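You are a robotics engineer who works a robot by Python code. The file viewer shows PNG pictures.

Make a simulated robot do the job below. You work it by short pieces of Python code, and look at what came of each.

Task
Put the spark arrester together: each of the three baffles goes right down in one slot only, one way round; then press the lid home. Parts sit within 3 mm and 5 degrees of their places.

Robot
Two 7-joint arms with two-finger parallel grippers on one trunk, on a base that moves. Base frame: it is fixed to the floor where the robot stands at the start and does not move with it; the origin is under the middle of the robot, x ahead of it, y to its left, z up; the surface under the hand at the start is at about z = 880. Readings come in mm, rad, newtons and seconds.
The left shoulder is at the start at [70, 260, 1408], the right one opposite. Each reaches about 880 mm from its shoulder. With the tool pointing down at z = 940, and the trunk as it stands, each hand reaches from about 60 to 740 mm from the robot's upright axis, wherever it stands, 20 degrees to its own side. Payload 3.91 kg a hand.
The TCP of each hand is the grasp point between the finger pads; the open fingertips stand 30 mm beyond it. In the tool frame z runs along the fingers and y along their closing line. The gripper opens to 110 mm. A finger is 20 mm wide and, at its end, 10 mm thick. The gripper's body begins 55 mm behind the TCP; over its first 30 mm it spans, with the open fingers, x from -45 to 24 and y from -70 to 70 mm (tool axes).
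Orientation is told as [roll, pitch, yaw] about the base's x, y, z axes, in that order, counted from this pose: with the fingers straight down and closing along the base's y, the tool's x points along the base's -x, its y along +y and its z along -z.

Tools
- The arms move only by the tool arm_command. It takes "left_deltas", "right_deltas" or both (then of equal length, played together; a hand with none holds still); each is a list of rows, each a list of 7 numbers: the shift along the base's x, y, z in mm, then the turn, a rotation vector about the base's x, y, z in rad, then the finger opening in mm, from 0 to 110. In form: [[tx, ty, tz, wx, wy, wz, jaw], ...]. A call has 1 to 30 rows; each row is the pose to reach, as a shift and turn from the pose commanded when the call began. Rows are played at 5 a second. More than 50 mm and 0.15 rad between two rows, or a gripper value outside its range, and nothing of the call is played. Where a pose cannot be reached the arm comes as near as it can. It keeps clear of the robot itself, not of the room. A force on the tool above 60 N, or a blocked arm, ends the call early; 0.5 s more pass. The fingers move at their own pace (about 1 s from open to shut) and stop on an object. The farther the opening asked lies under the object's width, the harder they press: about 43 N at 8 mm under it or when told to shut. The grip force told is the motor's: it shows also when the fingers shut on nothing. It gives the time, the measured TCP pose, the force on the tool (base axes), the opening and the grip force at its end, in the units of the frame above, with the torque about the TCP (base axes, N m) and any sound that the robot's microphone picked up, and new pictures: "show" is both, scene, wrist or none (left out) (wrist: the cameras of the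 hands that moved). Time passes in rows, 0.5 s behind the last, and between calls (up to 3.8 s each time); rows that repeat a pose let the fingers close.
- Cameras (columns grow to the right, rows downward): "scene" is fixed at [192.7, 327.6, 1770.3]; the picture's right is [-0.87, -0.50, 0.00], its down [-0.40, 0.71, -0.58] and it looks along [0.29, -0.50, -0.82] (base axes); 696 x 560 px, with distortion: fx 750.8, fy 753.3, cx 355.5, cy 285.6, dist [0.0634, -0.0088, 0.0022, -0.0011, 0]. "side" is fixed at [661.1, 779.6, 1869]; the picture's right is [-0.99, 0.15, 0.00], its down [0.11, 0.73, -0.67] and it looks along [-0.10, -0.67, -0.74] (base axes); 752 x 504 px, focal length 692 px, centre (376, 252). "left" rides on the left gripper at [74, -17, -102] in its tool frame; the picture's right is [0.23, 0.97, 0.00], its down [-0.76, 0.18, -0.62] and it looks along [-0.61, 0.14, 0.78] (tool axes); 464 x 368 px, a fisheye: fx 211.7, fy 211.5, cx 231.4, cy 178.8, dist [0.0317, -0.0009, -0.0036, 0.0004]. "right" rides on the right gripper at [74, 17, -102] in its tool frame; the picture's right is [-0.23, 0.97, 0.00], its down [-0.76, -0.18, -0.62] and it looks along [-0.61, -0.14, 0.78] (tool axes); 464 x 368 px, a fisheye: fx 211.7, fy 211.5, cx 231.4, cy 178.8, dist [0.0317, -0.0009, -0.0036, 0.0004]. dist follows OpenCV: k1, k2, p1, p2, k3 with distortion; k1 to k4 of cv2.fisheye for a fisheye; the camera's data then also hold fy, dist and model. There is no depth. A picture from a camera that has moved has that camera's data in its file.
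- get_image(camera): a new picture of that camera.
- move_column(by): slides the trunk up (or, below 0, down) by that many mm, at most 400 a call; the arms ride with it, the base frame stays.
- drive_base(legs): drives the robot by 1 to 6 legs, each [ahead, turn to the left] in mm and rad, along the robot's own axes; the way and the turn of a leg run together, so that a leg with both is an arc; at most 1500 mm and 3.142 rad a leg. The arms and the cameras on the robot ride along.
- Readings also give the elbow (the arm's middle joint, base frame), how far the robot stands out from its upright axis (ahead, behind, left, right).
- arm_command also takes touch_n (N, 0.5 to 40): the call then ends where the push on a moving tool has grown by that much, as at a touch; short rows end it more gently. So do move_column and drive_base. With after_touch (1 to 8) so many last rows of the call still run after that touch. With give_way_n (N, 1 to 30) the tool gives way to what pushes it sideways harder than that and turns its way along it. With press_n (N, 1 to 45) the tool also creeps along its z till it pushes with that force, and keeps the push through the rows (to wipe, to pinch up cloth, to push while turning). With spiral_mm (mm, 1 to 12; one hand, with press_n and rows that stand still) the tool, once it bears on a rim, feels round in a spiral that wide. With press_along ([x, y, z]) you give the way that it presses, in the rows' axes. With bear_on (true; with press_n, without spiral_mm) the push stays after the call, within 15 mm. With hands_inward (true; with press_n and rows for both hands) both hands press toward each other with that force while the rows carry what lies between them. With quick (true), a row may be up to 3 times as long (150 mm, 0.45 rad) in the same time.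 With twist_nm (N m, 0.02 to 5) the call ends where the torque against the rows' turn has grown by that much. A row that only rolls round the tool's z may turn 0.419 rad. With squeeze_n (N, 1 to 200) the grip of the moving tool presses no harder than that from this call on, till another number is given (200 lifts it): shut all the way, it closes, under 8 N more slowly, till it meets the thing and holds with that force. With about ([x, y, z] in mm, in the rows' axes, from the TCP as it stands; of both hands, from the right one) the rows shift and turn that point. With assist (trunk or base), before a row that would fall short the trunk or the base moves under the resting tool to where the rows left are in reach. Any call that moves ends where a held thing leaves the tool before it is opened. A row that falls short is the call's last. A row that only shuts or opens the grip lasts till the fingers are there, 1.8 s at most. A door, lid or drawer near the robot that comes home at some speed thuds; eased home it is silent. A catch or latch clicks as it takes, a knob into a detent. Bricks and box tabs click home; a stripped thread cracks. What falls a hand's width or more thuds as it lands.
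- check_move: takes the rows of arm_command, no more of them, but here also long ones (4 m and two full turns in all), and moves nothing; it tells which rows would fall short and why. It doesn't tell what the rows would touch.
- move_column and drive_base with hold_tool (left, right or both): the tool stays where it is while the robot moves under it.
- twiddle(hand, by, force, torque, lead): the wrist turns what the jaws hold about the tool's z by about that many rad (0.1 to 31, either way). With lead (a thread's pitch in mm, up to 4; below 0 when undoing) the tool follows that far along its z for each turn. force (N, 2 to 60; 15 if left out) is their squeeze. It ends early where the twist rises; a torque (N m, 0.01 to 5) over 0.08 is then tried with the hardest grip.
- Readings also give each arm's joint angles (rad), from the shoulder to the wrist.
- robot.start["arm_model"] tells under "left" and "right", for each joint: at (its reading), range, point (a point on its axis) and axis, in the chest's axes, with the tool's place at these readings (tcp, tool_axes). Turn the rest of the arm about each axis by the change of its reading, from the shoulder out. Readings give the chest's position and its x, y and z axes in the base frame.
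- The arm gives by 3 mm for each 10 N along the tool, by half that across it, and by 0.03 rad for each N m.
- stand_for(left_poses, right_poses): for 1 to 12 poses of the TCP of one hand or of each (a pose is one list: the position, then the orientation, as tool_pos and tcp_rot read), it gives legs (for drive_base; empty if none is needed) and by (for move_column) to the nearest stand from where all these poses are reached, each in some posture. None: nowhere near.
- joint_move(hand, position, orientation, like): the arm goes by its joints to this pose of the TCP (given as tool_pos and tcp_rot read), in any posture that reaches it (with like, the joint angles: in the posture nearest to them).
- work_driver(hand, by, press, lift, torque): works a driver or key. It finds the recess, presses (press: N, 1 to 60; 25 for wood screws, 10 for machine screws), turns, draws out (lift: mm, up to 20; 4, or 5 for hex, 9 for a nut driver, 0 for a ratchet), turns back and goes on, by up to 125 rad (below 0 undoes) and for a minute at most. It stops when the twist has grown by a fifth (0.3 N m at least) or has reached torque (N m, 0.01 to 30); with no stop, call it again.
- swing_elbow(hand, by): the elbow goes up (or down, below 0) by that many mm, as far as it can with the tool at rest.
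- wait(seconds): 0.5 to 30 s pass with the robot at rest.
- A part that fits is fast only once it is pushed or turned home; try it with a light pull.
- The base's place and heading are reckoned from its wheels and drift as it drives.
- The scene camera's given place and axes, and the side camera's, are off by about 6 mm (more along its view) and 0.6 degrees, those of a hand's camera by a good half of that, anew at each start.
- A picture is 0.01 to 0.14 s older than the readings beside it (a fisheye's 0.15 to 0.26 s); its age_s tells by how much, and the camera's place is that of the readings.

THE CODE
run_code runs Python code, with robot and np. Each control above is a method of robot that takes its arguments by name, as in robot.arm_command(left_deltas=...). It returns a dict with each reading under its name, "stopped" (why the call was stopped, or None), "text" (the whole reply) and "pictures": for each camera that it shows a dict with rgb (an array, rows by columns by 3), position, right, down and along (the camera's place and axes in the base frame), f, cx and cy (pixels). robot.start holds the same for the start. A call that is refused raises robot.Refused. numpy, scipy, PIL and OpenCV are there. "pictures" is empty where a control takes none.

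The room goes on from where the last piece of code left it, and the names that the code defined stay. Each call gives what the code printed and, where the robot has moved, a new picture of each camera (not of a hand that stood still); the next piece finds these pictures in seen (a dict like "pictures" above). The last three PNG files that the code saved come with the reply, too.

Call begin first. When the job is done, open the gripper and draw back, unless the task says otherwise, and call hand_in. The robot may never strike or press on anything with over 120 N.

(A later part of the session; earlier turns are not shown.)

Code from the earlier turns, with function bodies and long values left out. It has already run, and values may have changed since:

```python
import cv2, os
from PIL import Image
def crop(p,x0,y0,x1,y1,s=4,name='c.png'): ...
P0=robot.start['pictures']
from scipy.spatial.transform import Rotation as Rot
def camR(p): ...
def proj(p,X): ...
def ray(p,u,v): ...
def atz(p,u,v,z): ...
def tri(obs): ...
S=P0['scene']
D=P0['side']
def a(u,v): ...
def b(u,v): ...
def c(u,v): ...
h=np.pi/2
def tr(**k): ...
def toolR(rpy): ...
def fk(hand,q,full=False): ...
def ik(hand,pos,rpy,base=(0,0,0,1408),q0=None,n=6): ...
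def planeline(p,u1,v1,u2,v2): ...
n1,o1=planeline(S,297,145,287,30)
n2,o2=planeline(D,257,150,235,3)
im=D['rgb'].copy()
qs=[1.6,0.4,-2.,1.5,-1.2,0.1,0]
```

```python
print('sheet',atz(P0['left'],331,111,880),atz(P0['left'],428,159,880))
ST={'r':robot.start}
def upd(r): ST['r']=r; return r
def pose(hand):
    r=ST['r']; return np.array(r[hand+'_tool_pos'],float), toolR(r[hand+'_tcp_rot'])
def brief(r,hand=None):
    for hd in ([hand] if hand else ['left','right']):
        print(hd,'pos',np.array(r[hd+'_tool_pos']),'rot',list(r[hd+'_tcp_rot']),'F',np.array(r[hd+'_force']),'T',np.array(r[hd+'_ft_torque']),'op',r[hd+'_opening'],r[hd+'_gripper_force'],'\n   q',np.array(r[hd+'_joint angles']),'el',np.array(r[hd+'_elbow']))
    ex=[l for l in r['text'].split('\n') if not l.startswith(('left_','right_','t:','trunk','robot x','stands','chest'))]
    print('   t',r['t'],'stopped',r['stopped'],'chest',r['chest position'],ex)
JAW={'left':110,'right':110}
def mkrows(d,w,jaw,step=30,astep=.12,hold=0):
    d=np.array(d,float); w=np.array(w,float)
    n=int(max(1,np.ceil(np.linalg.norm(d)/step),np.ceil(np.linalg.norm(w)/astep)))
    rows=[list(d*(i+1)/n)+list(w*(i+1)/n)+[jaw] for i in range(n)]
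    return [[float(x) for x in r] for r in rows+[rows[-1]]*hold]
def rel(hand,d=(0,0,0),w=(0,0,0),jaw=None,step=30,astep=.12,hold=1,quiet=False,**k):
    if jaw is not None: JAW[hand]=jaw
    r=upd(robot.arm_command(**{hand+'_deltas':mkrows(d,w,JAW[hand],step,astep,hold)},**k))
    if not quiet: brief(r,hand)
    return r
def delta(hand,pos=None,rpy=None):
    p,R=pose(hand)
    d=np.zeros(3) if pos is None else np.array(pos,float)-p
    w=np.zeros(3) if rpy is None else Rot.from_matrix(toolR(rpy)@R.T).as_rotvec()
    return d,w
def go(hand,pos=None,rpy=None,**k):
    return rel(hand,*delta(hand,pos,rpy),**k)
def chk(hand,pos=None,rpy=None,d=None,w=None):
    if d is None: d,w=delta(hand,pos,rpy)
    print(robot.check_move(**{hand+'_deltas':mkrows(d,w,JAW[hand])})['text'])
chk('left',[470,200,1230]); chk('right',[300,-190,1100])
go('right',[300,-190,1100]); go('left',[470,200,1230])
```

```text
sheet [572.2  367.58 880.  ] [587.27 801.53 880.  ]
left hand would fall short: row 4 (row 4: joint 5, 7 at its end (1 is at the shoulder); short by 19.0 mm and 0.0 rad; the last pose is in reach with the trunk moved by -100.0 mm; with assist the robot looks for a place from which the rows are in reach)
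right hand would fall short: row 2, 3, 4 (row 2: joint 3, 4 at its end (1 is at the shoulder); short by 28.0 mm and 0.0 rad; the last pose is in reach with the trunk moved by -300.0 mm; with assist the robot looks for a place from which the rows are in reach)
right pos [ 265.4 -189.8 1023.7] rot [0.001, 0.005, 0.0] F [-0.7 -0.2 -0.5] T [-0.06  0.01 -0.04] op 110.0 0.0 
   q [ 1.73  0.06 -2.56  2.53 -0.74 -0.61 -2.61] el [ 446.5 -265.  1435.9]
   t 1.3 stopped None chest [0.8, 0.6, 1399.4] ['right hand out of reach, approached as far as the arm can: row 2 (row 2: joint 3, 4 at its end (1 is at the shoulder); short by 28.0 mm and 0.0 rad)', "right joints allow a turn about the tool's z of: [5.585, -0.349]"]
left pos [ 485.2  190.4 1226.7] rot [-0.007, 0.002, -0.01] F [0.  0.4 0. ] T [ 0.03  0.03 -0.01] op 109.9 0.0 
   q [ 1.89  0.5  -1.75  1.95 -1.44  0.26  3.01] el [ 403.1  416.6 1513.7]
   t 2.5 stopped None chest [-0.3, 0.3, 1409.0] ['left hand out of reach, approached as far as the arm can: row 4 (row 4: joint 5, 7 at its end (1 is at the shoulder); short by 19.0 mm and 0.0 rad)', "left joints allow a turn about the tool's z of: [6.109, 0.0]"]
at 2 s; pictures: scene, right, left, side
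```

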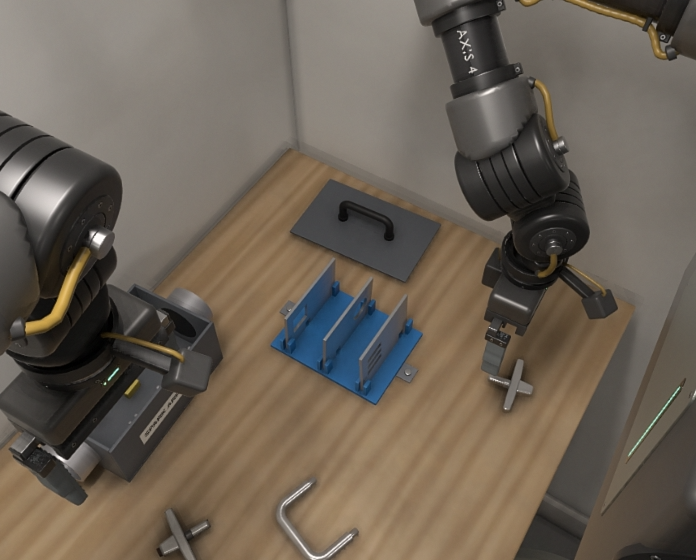

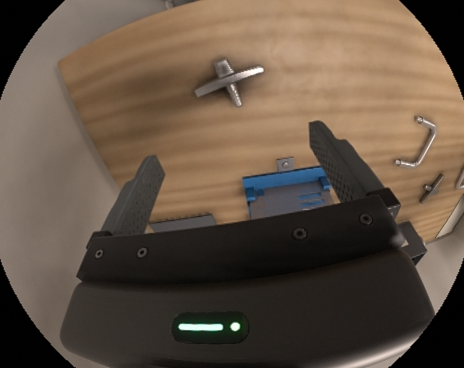

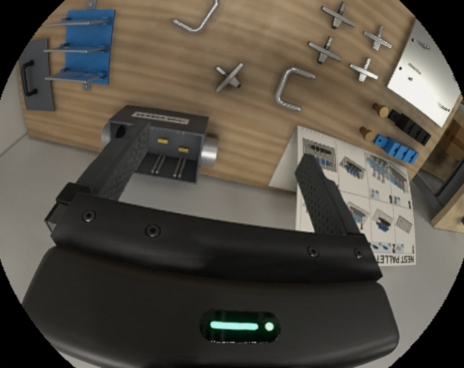

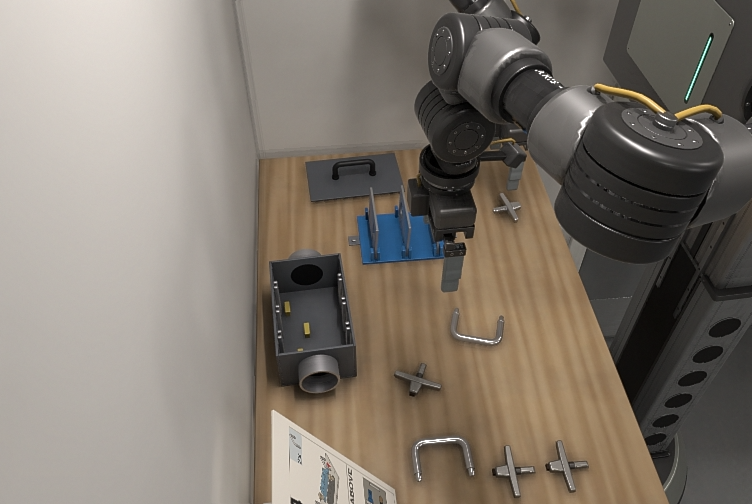

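```python
r=upd(robot.drive_base(legs=[[0,1.23]])); brief(r); print(r['robot x, y, heading'],r['stands out'])
```

```text
left pos [  -6.4  522.5 1228.2] rot [-0.005, 0.005, 1.201] F [0.1 0.3 0.5] T [-0.03  0.01 -0.01] op 109.9 0.0 
   q [ 1.89  0.49 -1.75  1.94 -1.44  0.26  3.  ] el [-243.7  522.1 1515.1]
right pos [ 270.9  182.  1023.5] rot [0.001, 0.004, 1.211] F [0.  0.9 0.4] T [0.05 0.   0.01] op 110.0 0.1 
   q [ 1.7   0.07 -2.56  2.51 -0.74 -0.62 -2.62] el [ 407.8  323.8 1431.9]
   t 6.4 stopped None chest [-0.7, 0.6, 1409.0] []
[-3.2, 0.5, 1.214] [532.0, 284.0, 479.0, 345.0]
at 6 s; pictures: scene, right, left, side
```

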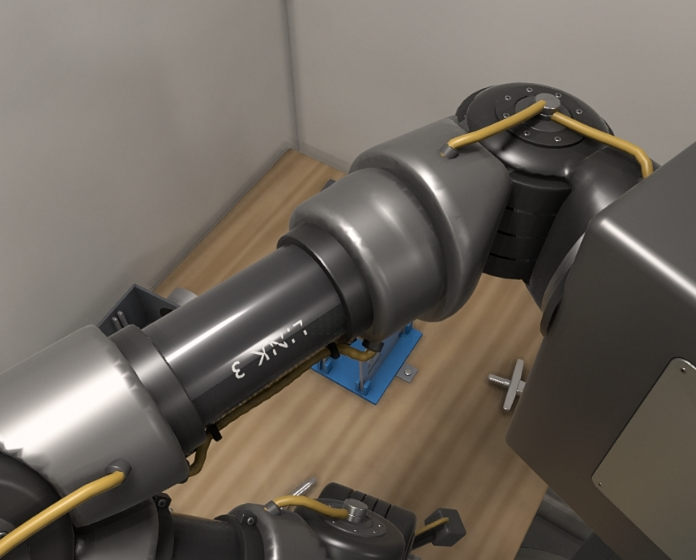

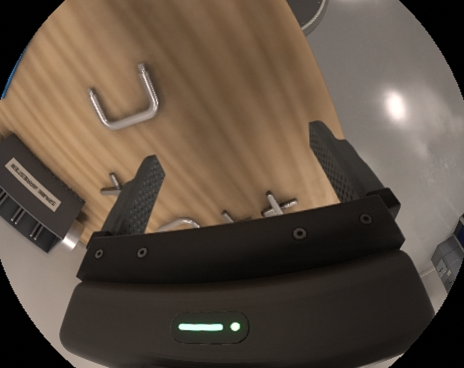

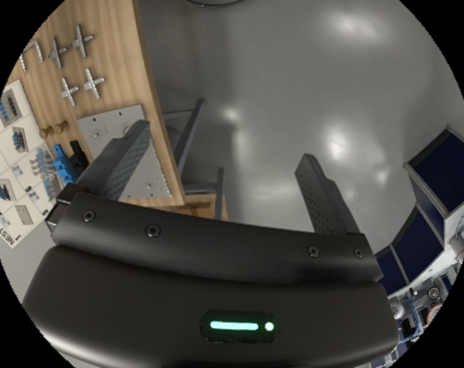

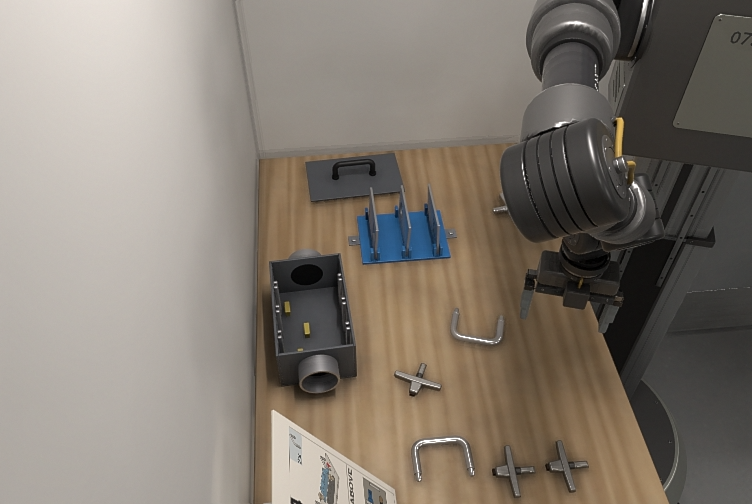

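```python
r=upd(robot.drive_base(legs=[[205,0]])); print(r['stopped'],r['robot x, y, heading'],r['stands out'])
if r['stopped'] is None:
    r=upd(robot.drive_base(legs=[[0,-r['robot x, y, heading'][2]]])); brief(r); print(r['robot x, y, heading'],r['stands out'])
```

```text
None [72.3, 186.7, 1.211] [531.0, 284.0, 479.0, 345.0]
left pos [ 557.8  372.1 1228.6] rot [-0.004, 0.006, -0.02] F [ 0.   0.1 -0.1] T [0.   0.02 0.03] op 109.9 0.1 
   q [ 1.89  0.49 -1.74  1.94 -1.45  0.26  3.  ] el [ 477.5  592.8 1513.1]
right pos [ 332.8   -5.  1023.7] rot [-0.001, 0.003, -0.013] F [-0.1  1.5 -0.3] T [0.01 0.01 0.  ] op 110.0 0.0 
   q [ 1.7   0.07 -2.56  2.51 -0.74 -0.62 -2.62] el [ 514.5  -84.9 1433.3]
   t 12.9 stopped None chest [69.5, 187.6, 1409.3] []
[71.1, 187.9, -0.012] [532.0, 284.0, 480.0, 345.0]
at 13 s; pictures: scene, right, left, side
```

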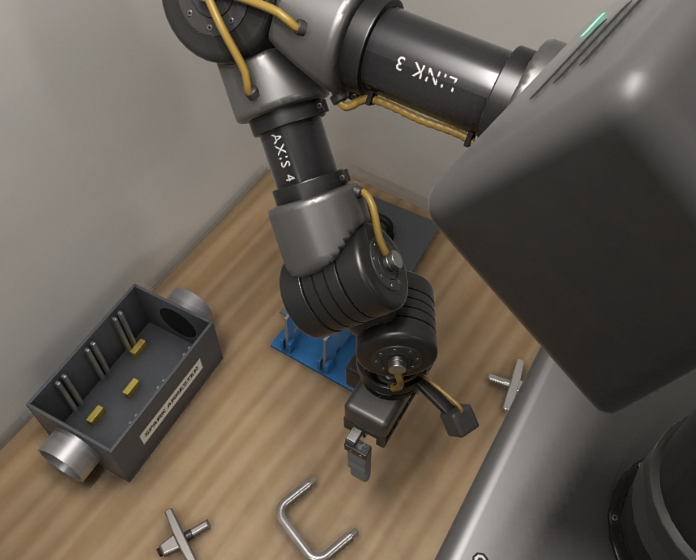

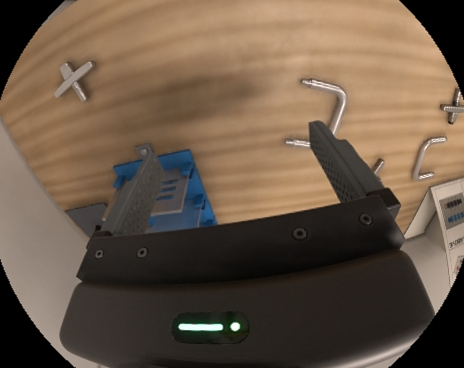

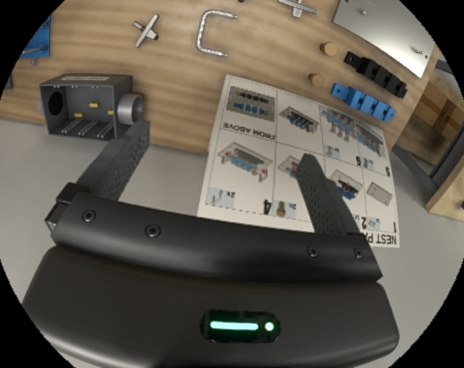

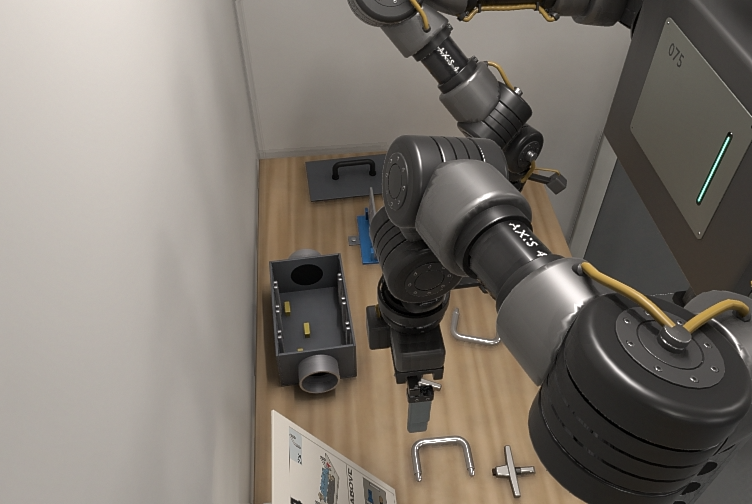

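```python
print('sheet top',tri([(seen['left'],197,217),(seen['side'],272,411)]))
V=[]  # saved views
def snap(cam,tag,n=1):
    ims=[];
    for i in range(n):
        r=robot.get_image(camera=cam); p=r['pictures'][cam]; ims.append(p['rgb'].astype(float))
    p=dict(p); p['rgb']=np.clip(np.mean(ims,0)+.5,0,255).astype(np.uint8); p['cam']=cam; p['tag']=tag
    if cam in('left','right'):
        p['tcp'],p['R']=pose(cam)
    V.append(p); return len(V)-1
print(robot.get_image(camera='right')['text'])
snap('scene','start',3); snap('side','start',3)
chk('right',[430,-60,1040],[0,0,0])
chk('right',[430,-135,1040],[0,0,0])
chk('right',[470,-100,1040],[0,0,-h])
```

```text
sheet top (array([ 722.04,  353.19, 1130.29]), [array([-1.6,  0.9]), array([1.1, 1.9])])
taken
right hand would fall short: row 4 (row 4: joint 5, 7 at its end (1 is at the shoulder); short by 19.0 mm and 0.0 rad; the last pose is in reach with the trunk moved by -50.0 mm; with assist the robot looks for a place from which the rows are in reach)
right hand would fall short: row 4, 5, 6 (row 4: joint 5, 7 at its end (1 is at the shoulder); short by 19.0 mm and 0.0 rad; another posture of the arm reaches the last pose; with assist the robot looks for a place from which the rows are in reach)
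every row is in reach
at 13 s; pictures: scene, side
```

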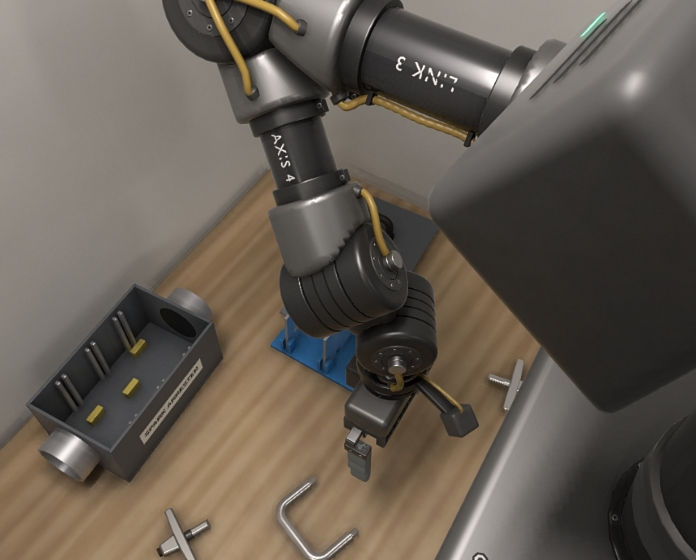

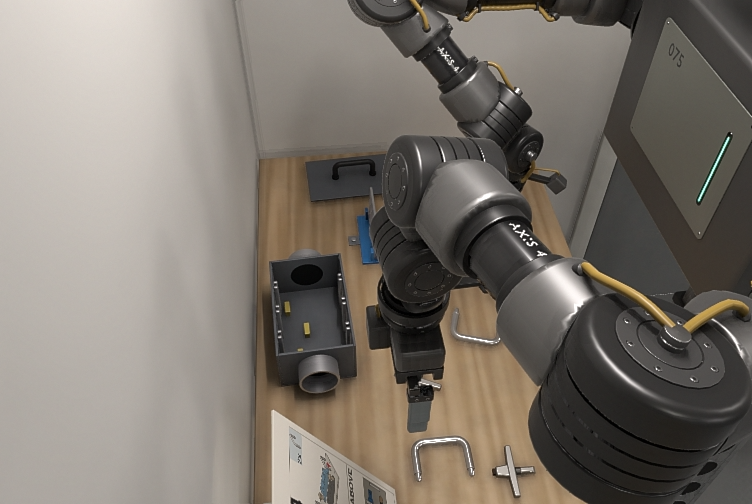

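```python
def show(i,box=None,s=4,name='a.png',g=.75,grid=True,marks=None):
    p=V[i] if isinstance(i,int) else i
    im=p['rgb']; x0,y0,x1,y1=box or (0,0,im.shape[1],im.shape[0])
    c=cv2.resize(im[y0:y1,x0:x1],None,fx=s,fy=s,interpolation=cv2.INTER_CUBIC)
    c=np.clip((c/255.)**g*255,0,255).astype(np.uint8).copy()
    if grid:
        st=10 if s>=5 else 20
        for x in range((x0//st+1)*st,x1,st):
            X=int((x-x0+.5)*s); cv2.line(c,(X,0),(X,6),(255,255,0),1); cv2.putText(c,str(x),(X-11,18),0,.36,(255,255,0),1)
        for y in range((y0//st+1)*st,y1,st):
            Y=int((y-y0+.5)*s); cv2.line(c,(0,Y),(6,Y),(255,255,0),1); cv2.putText(c,str(y),(8,Y+4),0,.36,(255,255,0),1)
    if marks is not None:
        for u,v in marks:
            cv2.circle(c,(int(round(((u-x0+.5)*s-.5)*8)),int(round(((v-y0+.5)*s-.5)*8))),8,(255,0,0),-1,cv2.LINE_AA,3)
    Image.fromarray(c).save(name)
go('right',[470,-100,1040],[0,0,-h])
i=snap('right','rack',3); print(i); show(i,(100,20,360,240),4)
```

```text
right pos [ 470.2 -101.  1039.4] rot [0.001, 0.001, -1.574] F [-0.7 -0.1  0. ] T [ 0.01  0.02 -0.02] op 110.0 0.1 
   q [ 1.63  0.71 -2.13  2.15 -1.09 -0.24 -1.79] el [ 436.9 -305.6 1414.4]
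   t 16.0 stopped None chest [70.8, 187.1, 1415.4] ["right joints allow a turn about the tool's z of: [4.712, -1.222]"]
2
at 16 s; pictures: scene, right, side, a.png
```

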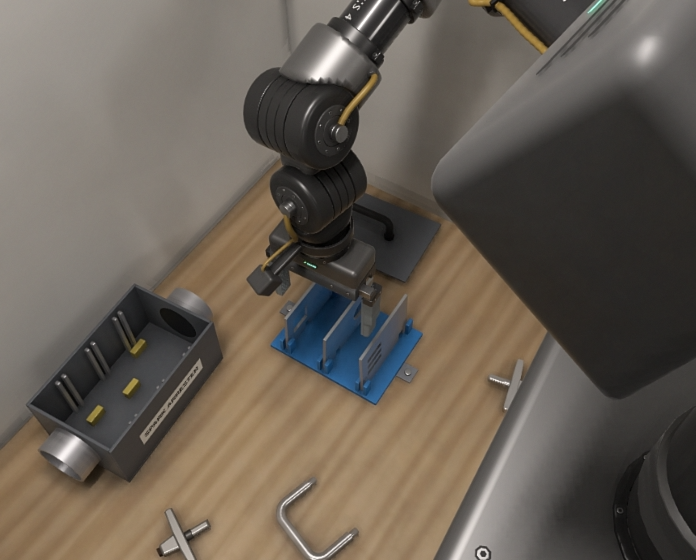

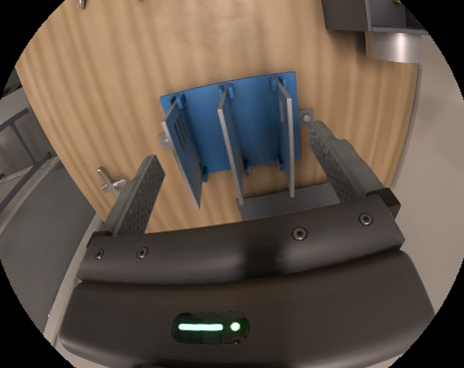

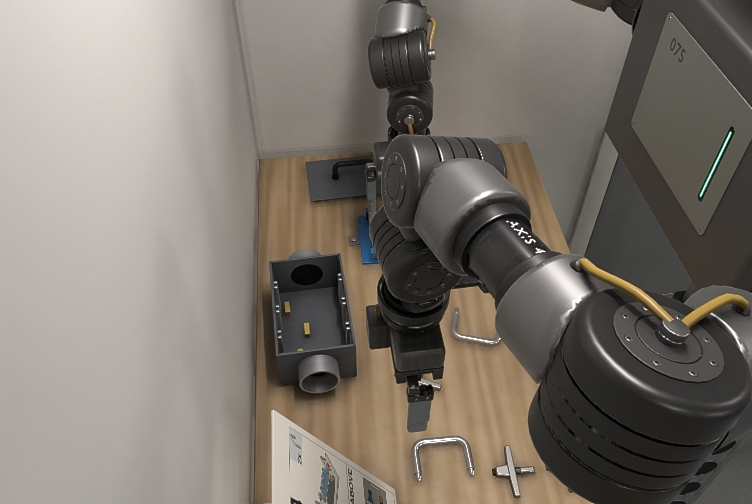

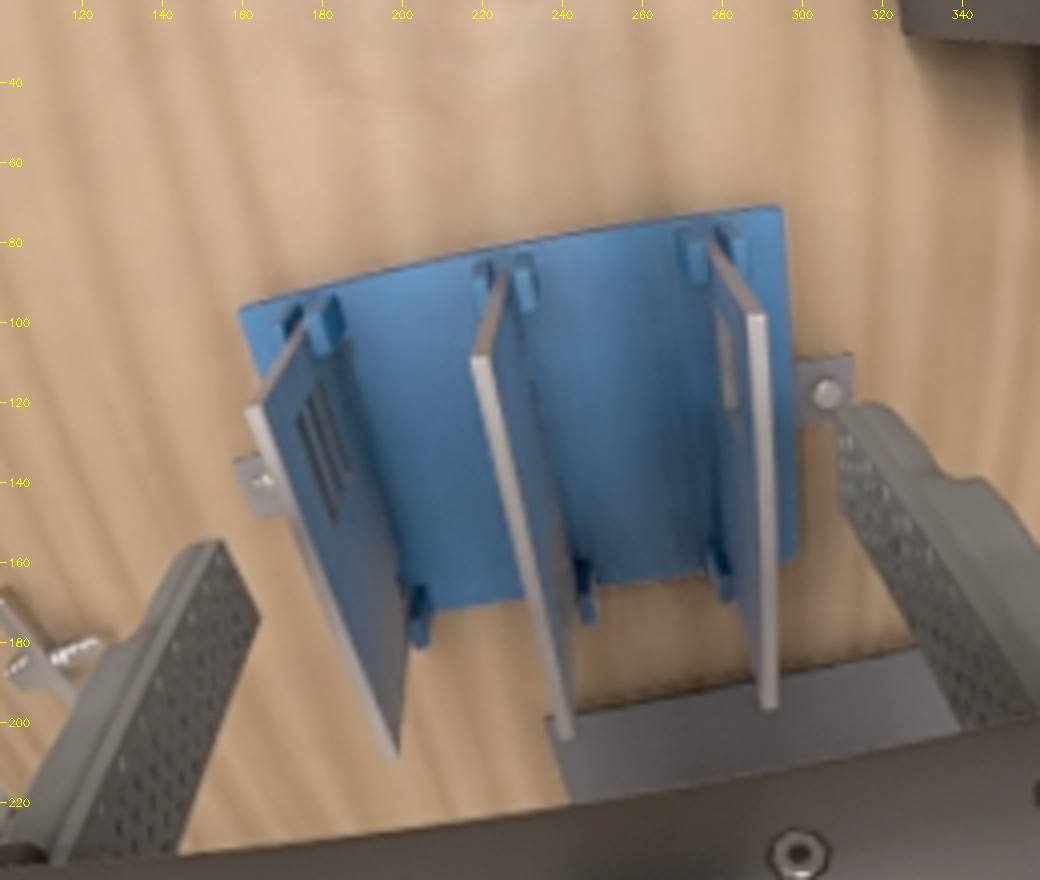

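```python
go('right',[410,-100,1025],[0,0,-h]); print(snap('right','rack',3))
go('right',[540,-110,1025],[0,0,-h]); print(snap('right','rack',3))
go('right',[560,-130,1025],[0,0,-2*h+.01]); i=snap('right','rack',3); print(i); show(i,(100,20,360,240),4)
go('right',[500,-130,1025],[0,0,-2*h+.01]); i=snap('right','rack',3); print(i); show(i,(100,0,360,220),4,'b.png')
```

```text
right pos [ 409.4  -98.8 1025.7] rot [0.002, 0.003, -1.571] F [0.3 0.3 0.2] T [-0.01  0.    0.02] op 110.0 0.0 
   q [ 1.56  0.73 -2.16  2.31 -1.11 -0.4  -1.67] el [ 429.1 -311.4 1394.1]
   t 17.2 stopped None chest [70.8, 187.3, 1415.4] ["right joints allow a turn about the tool's z of: [4.538, -1.222]"]
3
right pos [ 537.1 -110.1 1025.4] rot [0.002, -0.006, -1.573] F [-0.6  0.4  0.7] T [ 0.   -0.04 -0.02] op 110.0 0.0 
   q [ 1.61  0.66 -2.13  1.86 -1.05 -0.12 -2.  ] el [ 447.9 -287.6 1410.9]
   t 18.9 stopped None chest [70.4, 187.3, 1415.4] ["right joints allow a turn about the tool's z of: [5.061, -1.047]"]
4
right pos [ 563.1 -129.6 1024.3] rot [-0.003, 0.0, -3.125] F [0.  0.3 0. ] T [-0.02  0.03 -0.01] op 110.0 0.1 
   q [ 1.5   0.72 -1.94  1.73 -1.16 -0.11 -0.59] el [ 436.2 -304.8 1384.2]
   t 21.9 stopped None chest [69.4, 188.0, 1415.9] ["right joints allow a turn about the tool's z of: [3.665, -2.443]"]
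5
right pos [ 499.5 -131.3 1024.5] rot [-0.005, 0.002, -3.133] F [ 0.2  0.4 -0.5] T [0.02 0.01 0.03] op 110.0 0.1 
   q [ 1.49  0.81 -1.94  1.98 -1.19 -0.23 -0.45] el [ 413.8 -331.2 1380.2]
   t 22.9 stopped None chest [69.0, 188.0, 1415.9] ["right joints allow a turn about the tool's z of: [3.491, -2.618]"]
6
at 23 s; pictures: scene, right, side, a.png, b.png
```

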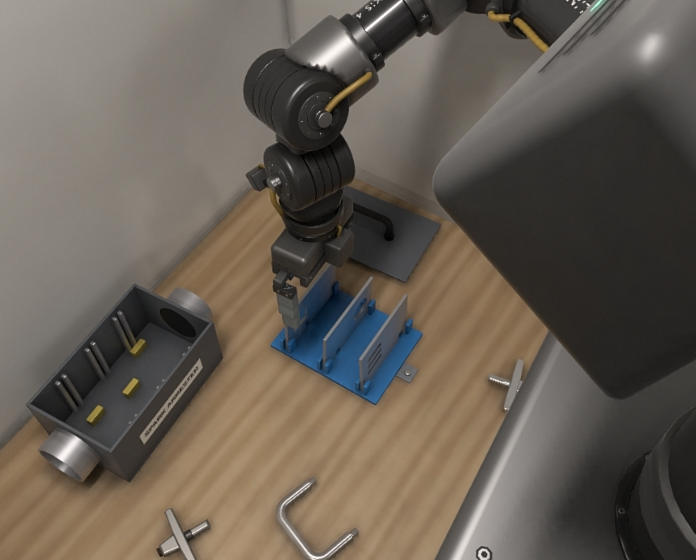

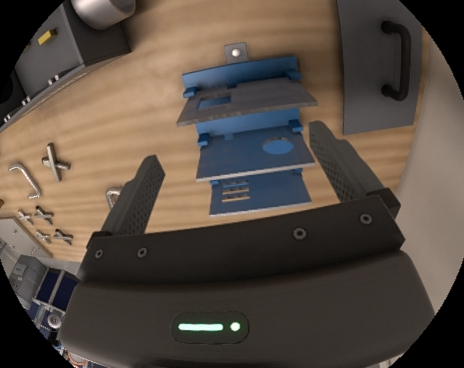

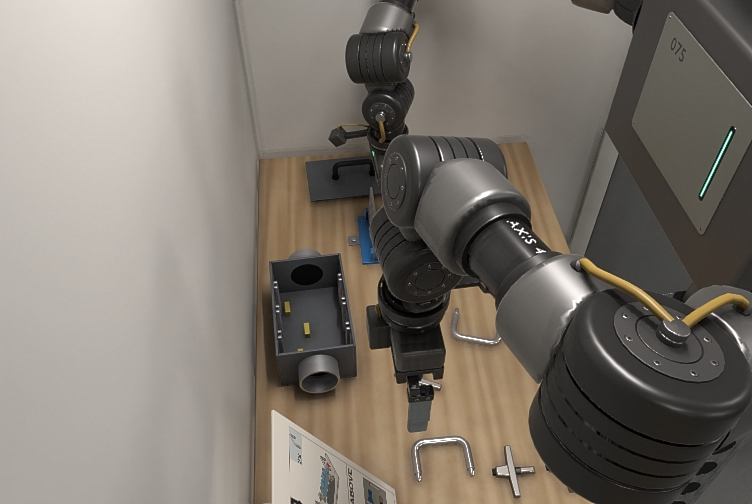

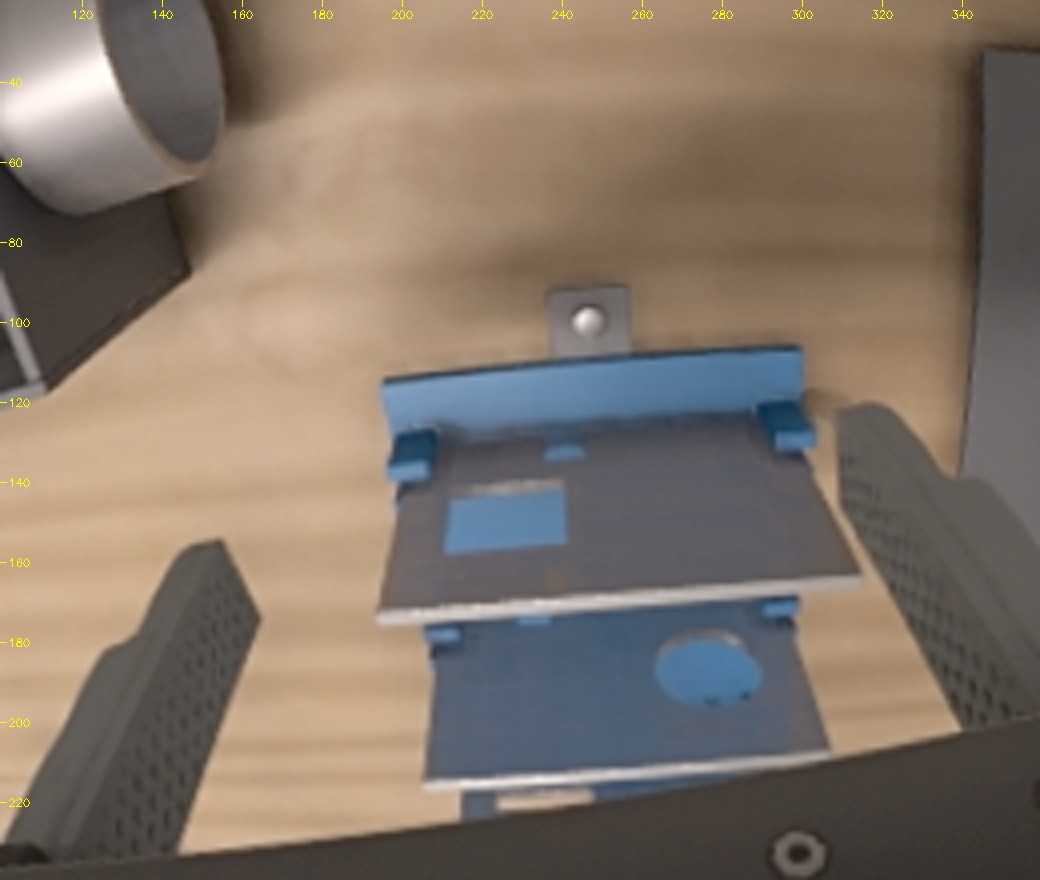

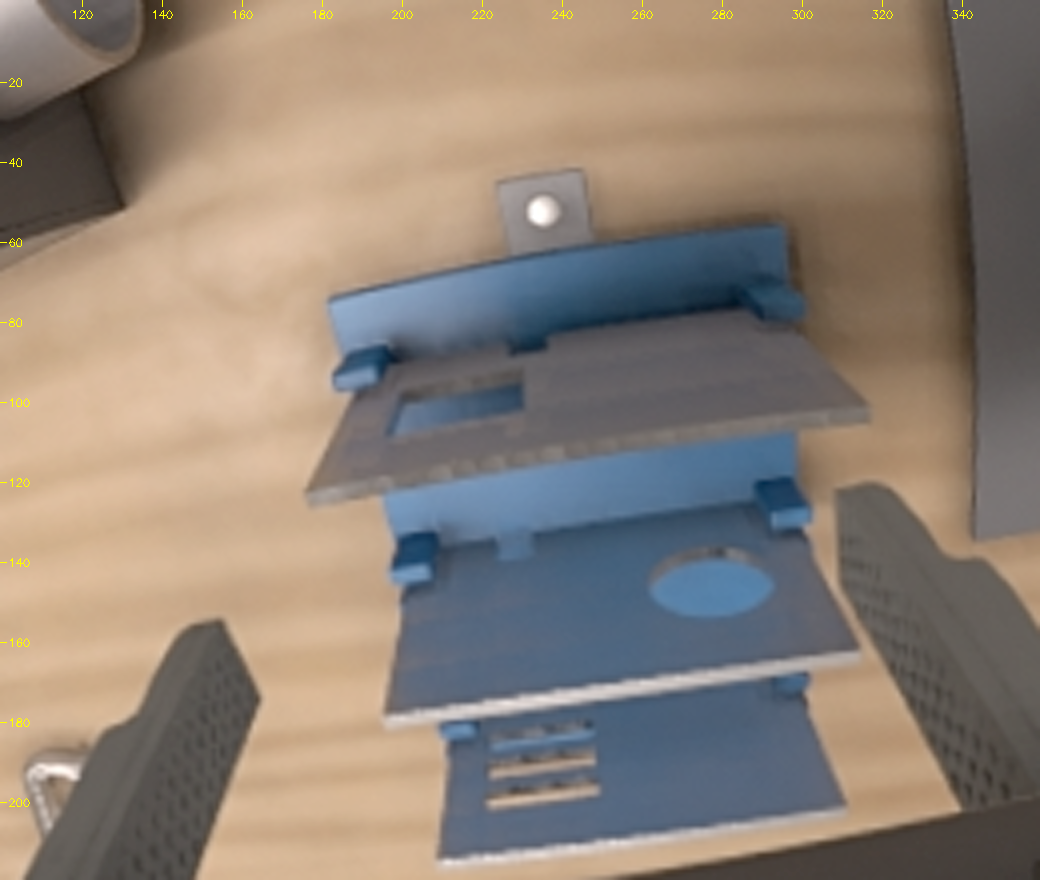

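```python
def settle(t=.6): return upd(robot.wait(seconds=t))
def brief(r,hand=None):
    for hd in ([hand] if hand else ['left','right']):
        print(hd,'pos',np.array(r[hd+'_tool_pos']),'rot',list(r[hd+'_tcp_rot']),'F',np.array(r[hd+'_force']),'T',np.array(r[hd+'_ft_torque']),'op',r[hd+'_opening'],r[hd+'_gripper_force'],'\n   q',np.array(r[hd+'_joint angles']),'el',np.array(r[hd+'_elbow']))
    ex=[l for l in r['text'].split('\n') if not l.startswith(('left_','right_','t:','trunk','robot x','stands','chest')) and 'joints allow' not in l]
    print('   t',r['t'],'stopped',r['stopped'],'chest',r['chest position'],'ymin',round(r['robot x, y, heading'][1]-r['stands out'][3]),ex)
def go(hand,pos=None,rpy=None,**k):
    k.setdefault('hold',4)
    return rel(hand,*delta(hand,pos,rpy),**k)
brief(settle(),'right')
go('right',[440,-130,1025],[0,0,-2*h+.01]); i=snap('right','rack',3); print(i); show(i,(100,0,360,220),4,'a.png')
go('right',[470,-150,1025],[0,0,h]); i=snap('right','rack',3); print(i); show(i,(100,0,360,220),4,'b.png')
go('right',[535,-160,1025],[0,0,h]); i=snap('right','rack',3); print(i); show(i,(100,0,360,220),4,'c.png')
brief(settle(),'right')
```

```text
right pos [ 499.4 -131.4 1024.3] rot [-0.005, 0.0, -3.133] F [-0.5 -0.6 -0.1] T [-0.01 -0.03 -0.03] op 110.0 0.0 
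   q [ 1.48  0.81 -1.94  1.98 -1.19 -0.22 -0.45] el [ 413.8 -331.2 1380.2]
   t 23.5 stopped None chest [69.2, 188.1, 1415.9] ymin -400 []
right pos [ 439.9 -128.2 1024.4] rot [0.003, 0.002, -3.131] F [0.2 0.  0.9] T [ 0.03  0.02 -0.03] op 110.0 0.1 
   q [ 1.47  0.85 -1.99  2.19 -1.2  -0.34 -0.29] el [ 404.2 -340.8 1374.5]
   t 24.9 stopped None chest [68.8, 187.7, 1416.7] ymin -413 []
7
right pos [ 470.1 -150.9 1025.8] rot [0.003, 0.0, 1.571] F [0.1 0.6 0.5] T [0.05 0.01 0.  ] op 110.0 0.1 
   q [ 1.46  0.89 -1.92  2.08 -1.22 -0.26  1.14] el [ 388.9 -355.6 1375. ]
   t 28.5 stopped None chest [69.6, 188.9, 1414.7] ymin -423 []
8
right pos [ 536.3 -157.6 1026.4] rot [0.003, 0.0, 1.572] F [-0.2  0.4 -0.1] T [ 0.02 -0.01  0.06] op 110.0 0.0 
   q [ 1.47  0.82 -1.89  1.83 -1.21 -0.16  0.97] el [ 407.6 -333.6 1376.4]
   t 30.0 stopped None chest [69.7, 189.0, 1414.7] ymin -407 []
9
right pos [ 536.1 -157.6 1026.4] rot [0.003, 0.0, 1.572] F [0.2 0.2 1. ] T [-0.01  0.02  0.03] op 110.0 0.0 
   q [ 1.47  0.82 -1.89  1.83 -1.21 -0.16  0.97] el [ 407.6 -333.6 1376.4]
   t 30.6 stopped None chest [69.6, 189.0, 1414.7] ymin -407 []
at 31 s; pictures: scene, right, side, a.png, b.png, c.png
```

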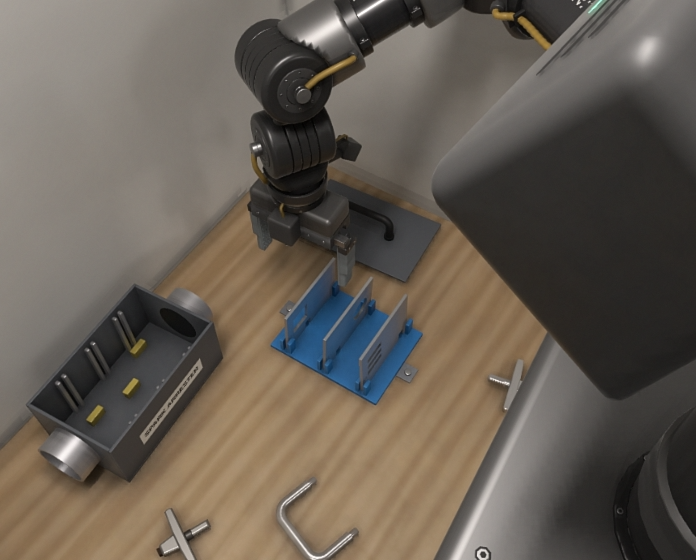

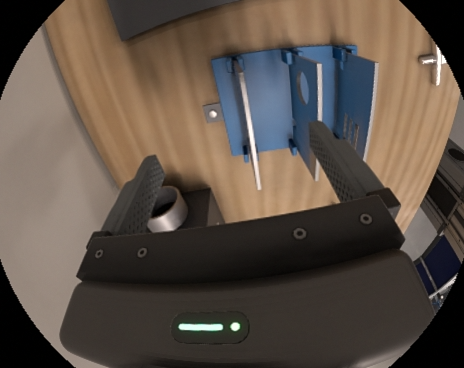

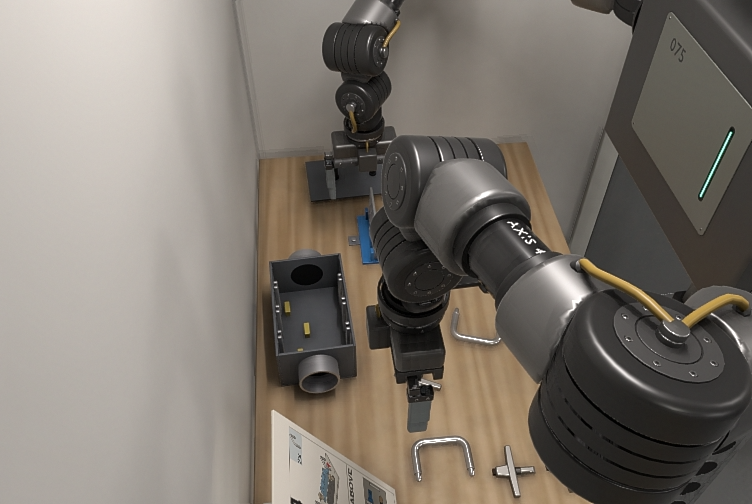

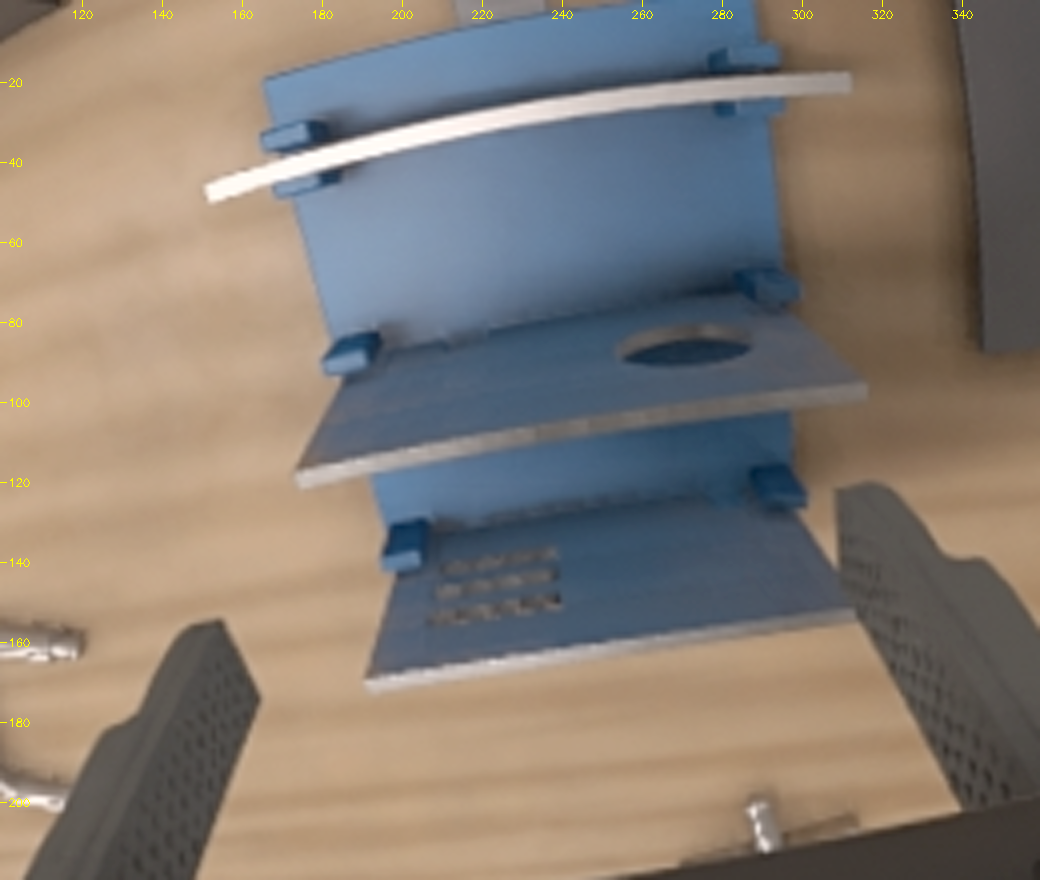

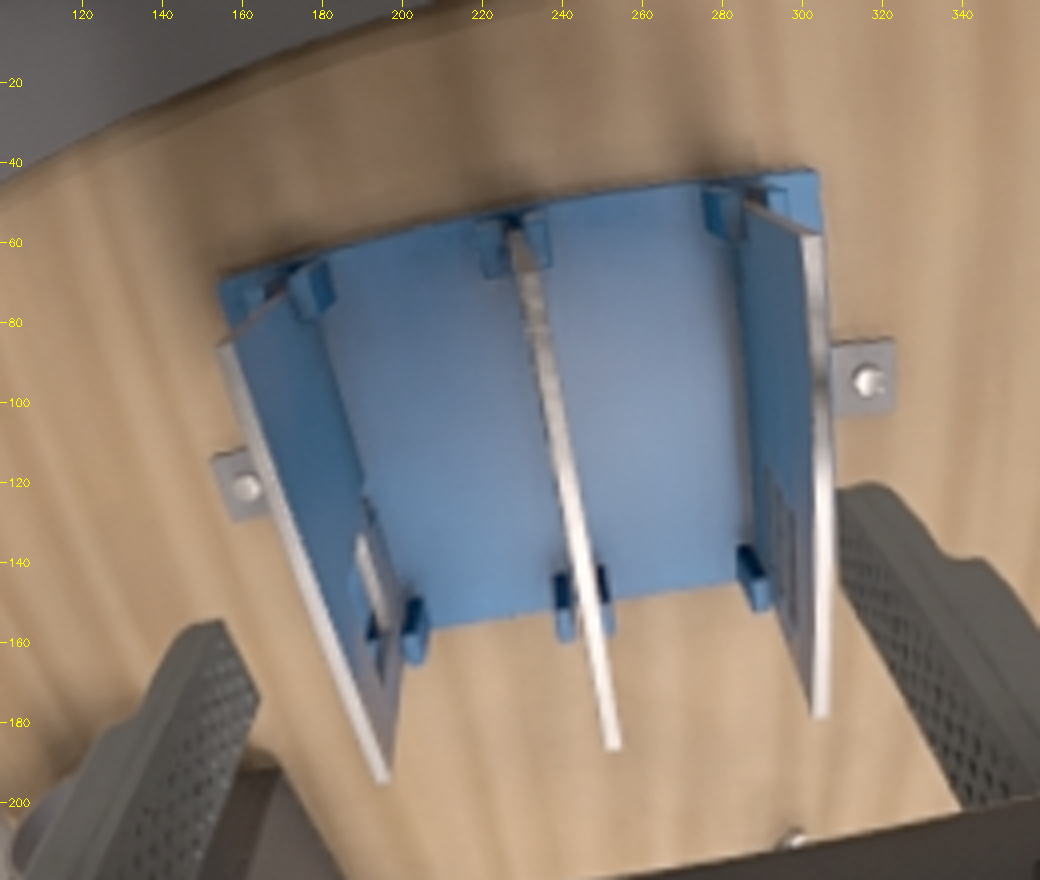

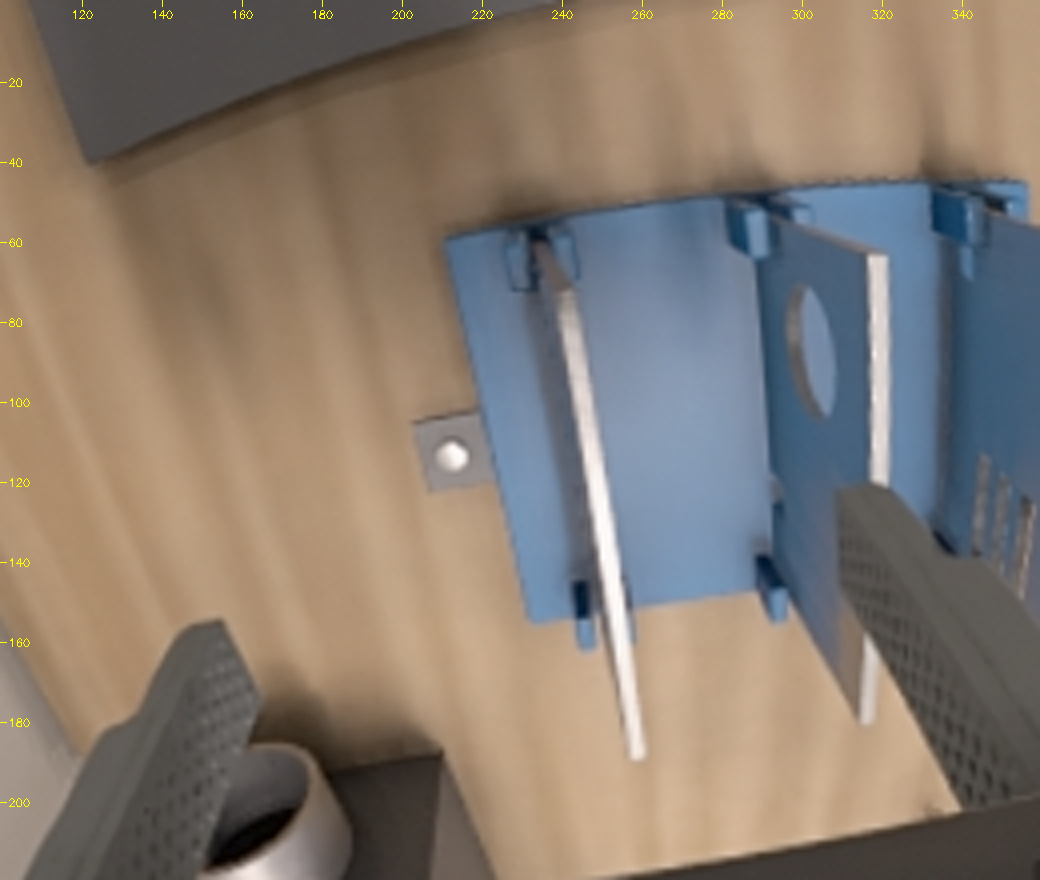

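```python
chk('right',[630,30,1035],[0,0,h])
go('right',[630,30,1035],[0,0,h]); i=snap('right','box',3); print(i); show(i,(100,0,360,240),4,'a.png')
go('right',[635,90,1030],[0,0,h]); i=snap('right','box',3); print(i); show(i,(100,0,360,240),4,'b.png')
chk('right',[660,70,1030],[0,0,0])
```

```text
every row is in reach
right pos [ 630.3   27.9 1034.2] rot [-0.001, -0.001, 1.573] F [ 0.1  0.9 -0.3] T [-0.02 -0.01  0.  ] op 110.0 0.0 
   q [ 1.49  0.29 -1.86  1.4  -1.25 -0.02  1.1 ] el [ 504.2 -158.8 1375. ]
   t 33.1 stopped None chest [69.1, 188.1, 1414.4] ymin -228 []
10
right pos [ 635.1   89.  1031. ] rot [-0.001, -0.001, 1.573] F [1.  0.2 1. ] T [-0.02  0.04  0.01] op 110.0 0.0 
   q [ 1.48  0.13 -1.88  1.26 -1.24  0.01  1.14] el [ 511.7  -94.5 1374. ]
   t 34.8 stopped None chest [70.2, 188.5, 1416.3] ymin -168 []
11
every row is in reach
at 35 s; pictures: scene, right, side, a.png, b.png
```

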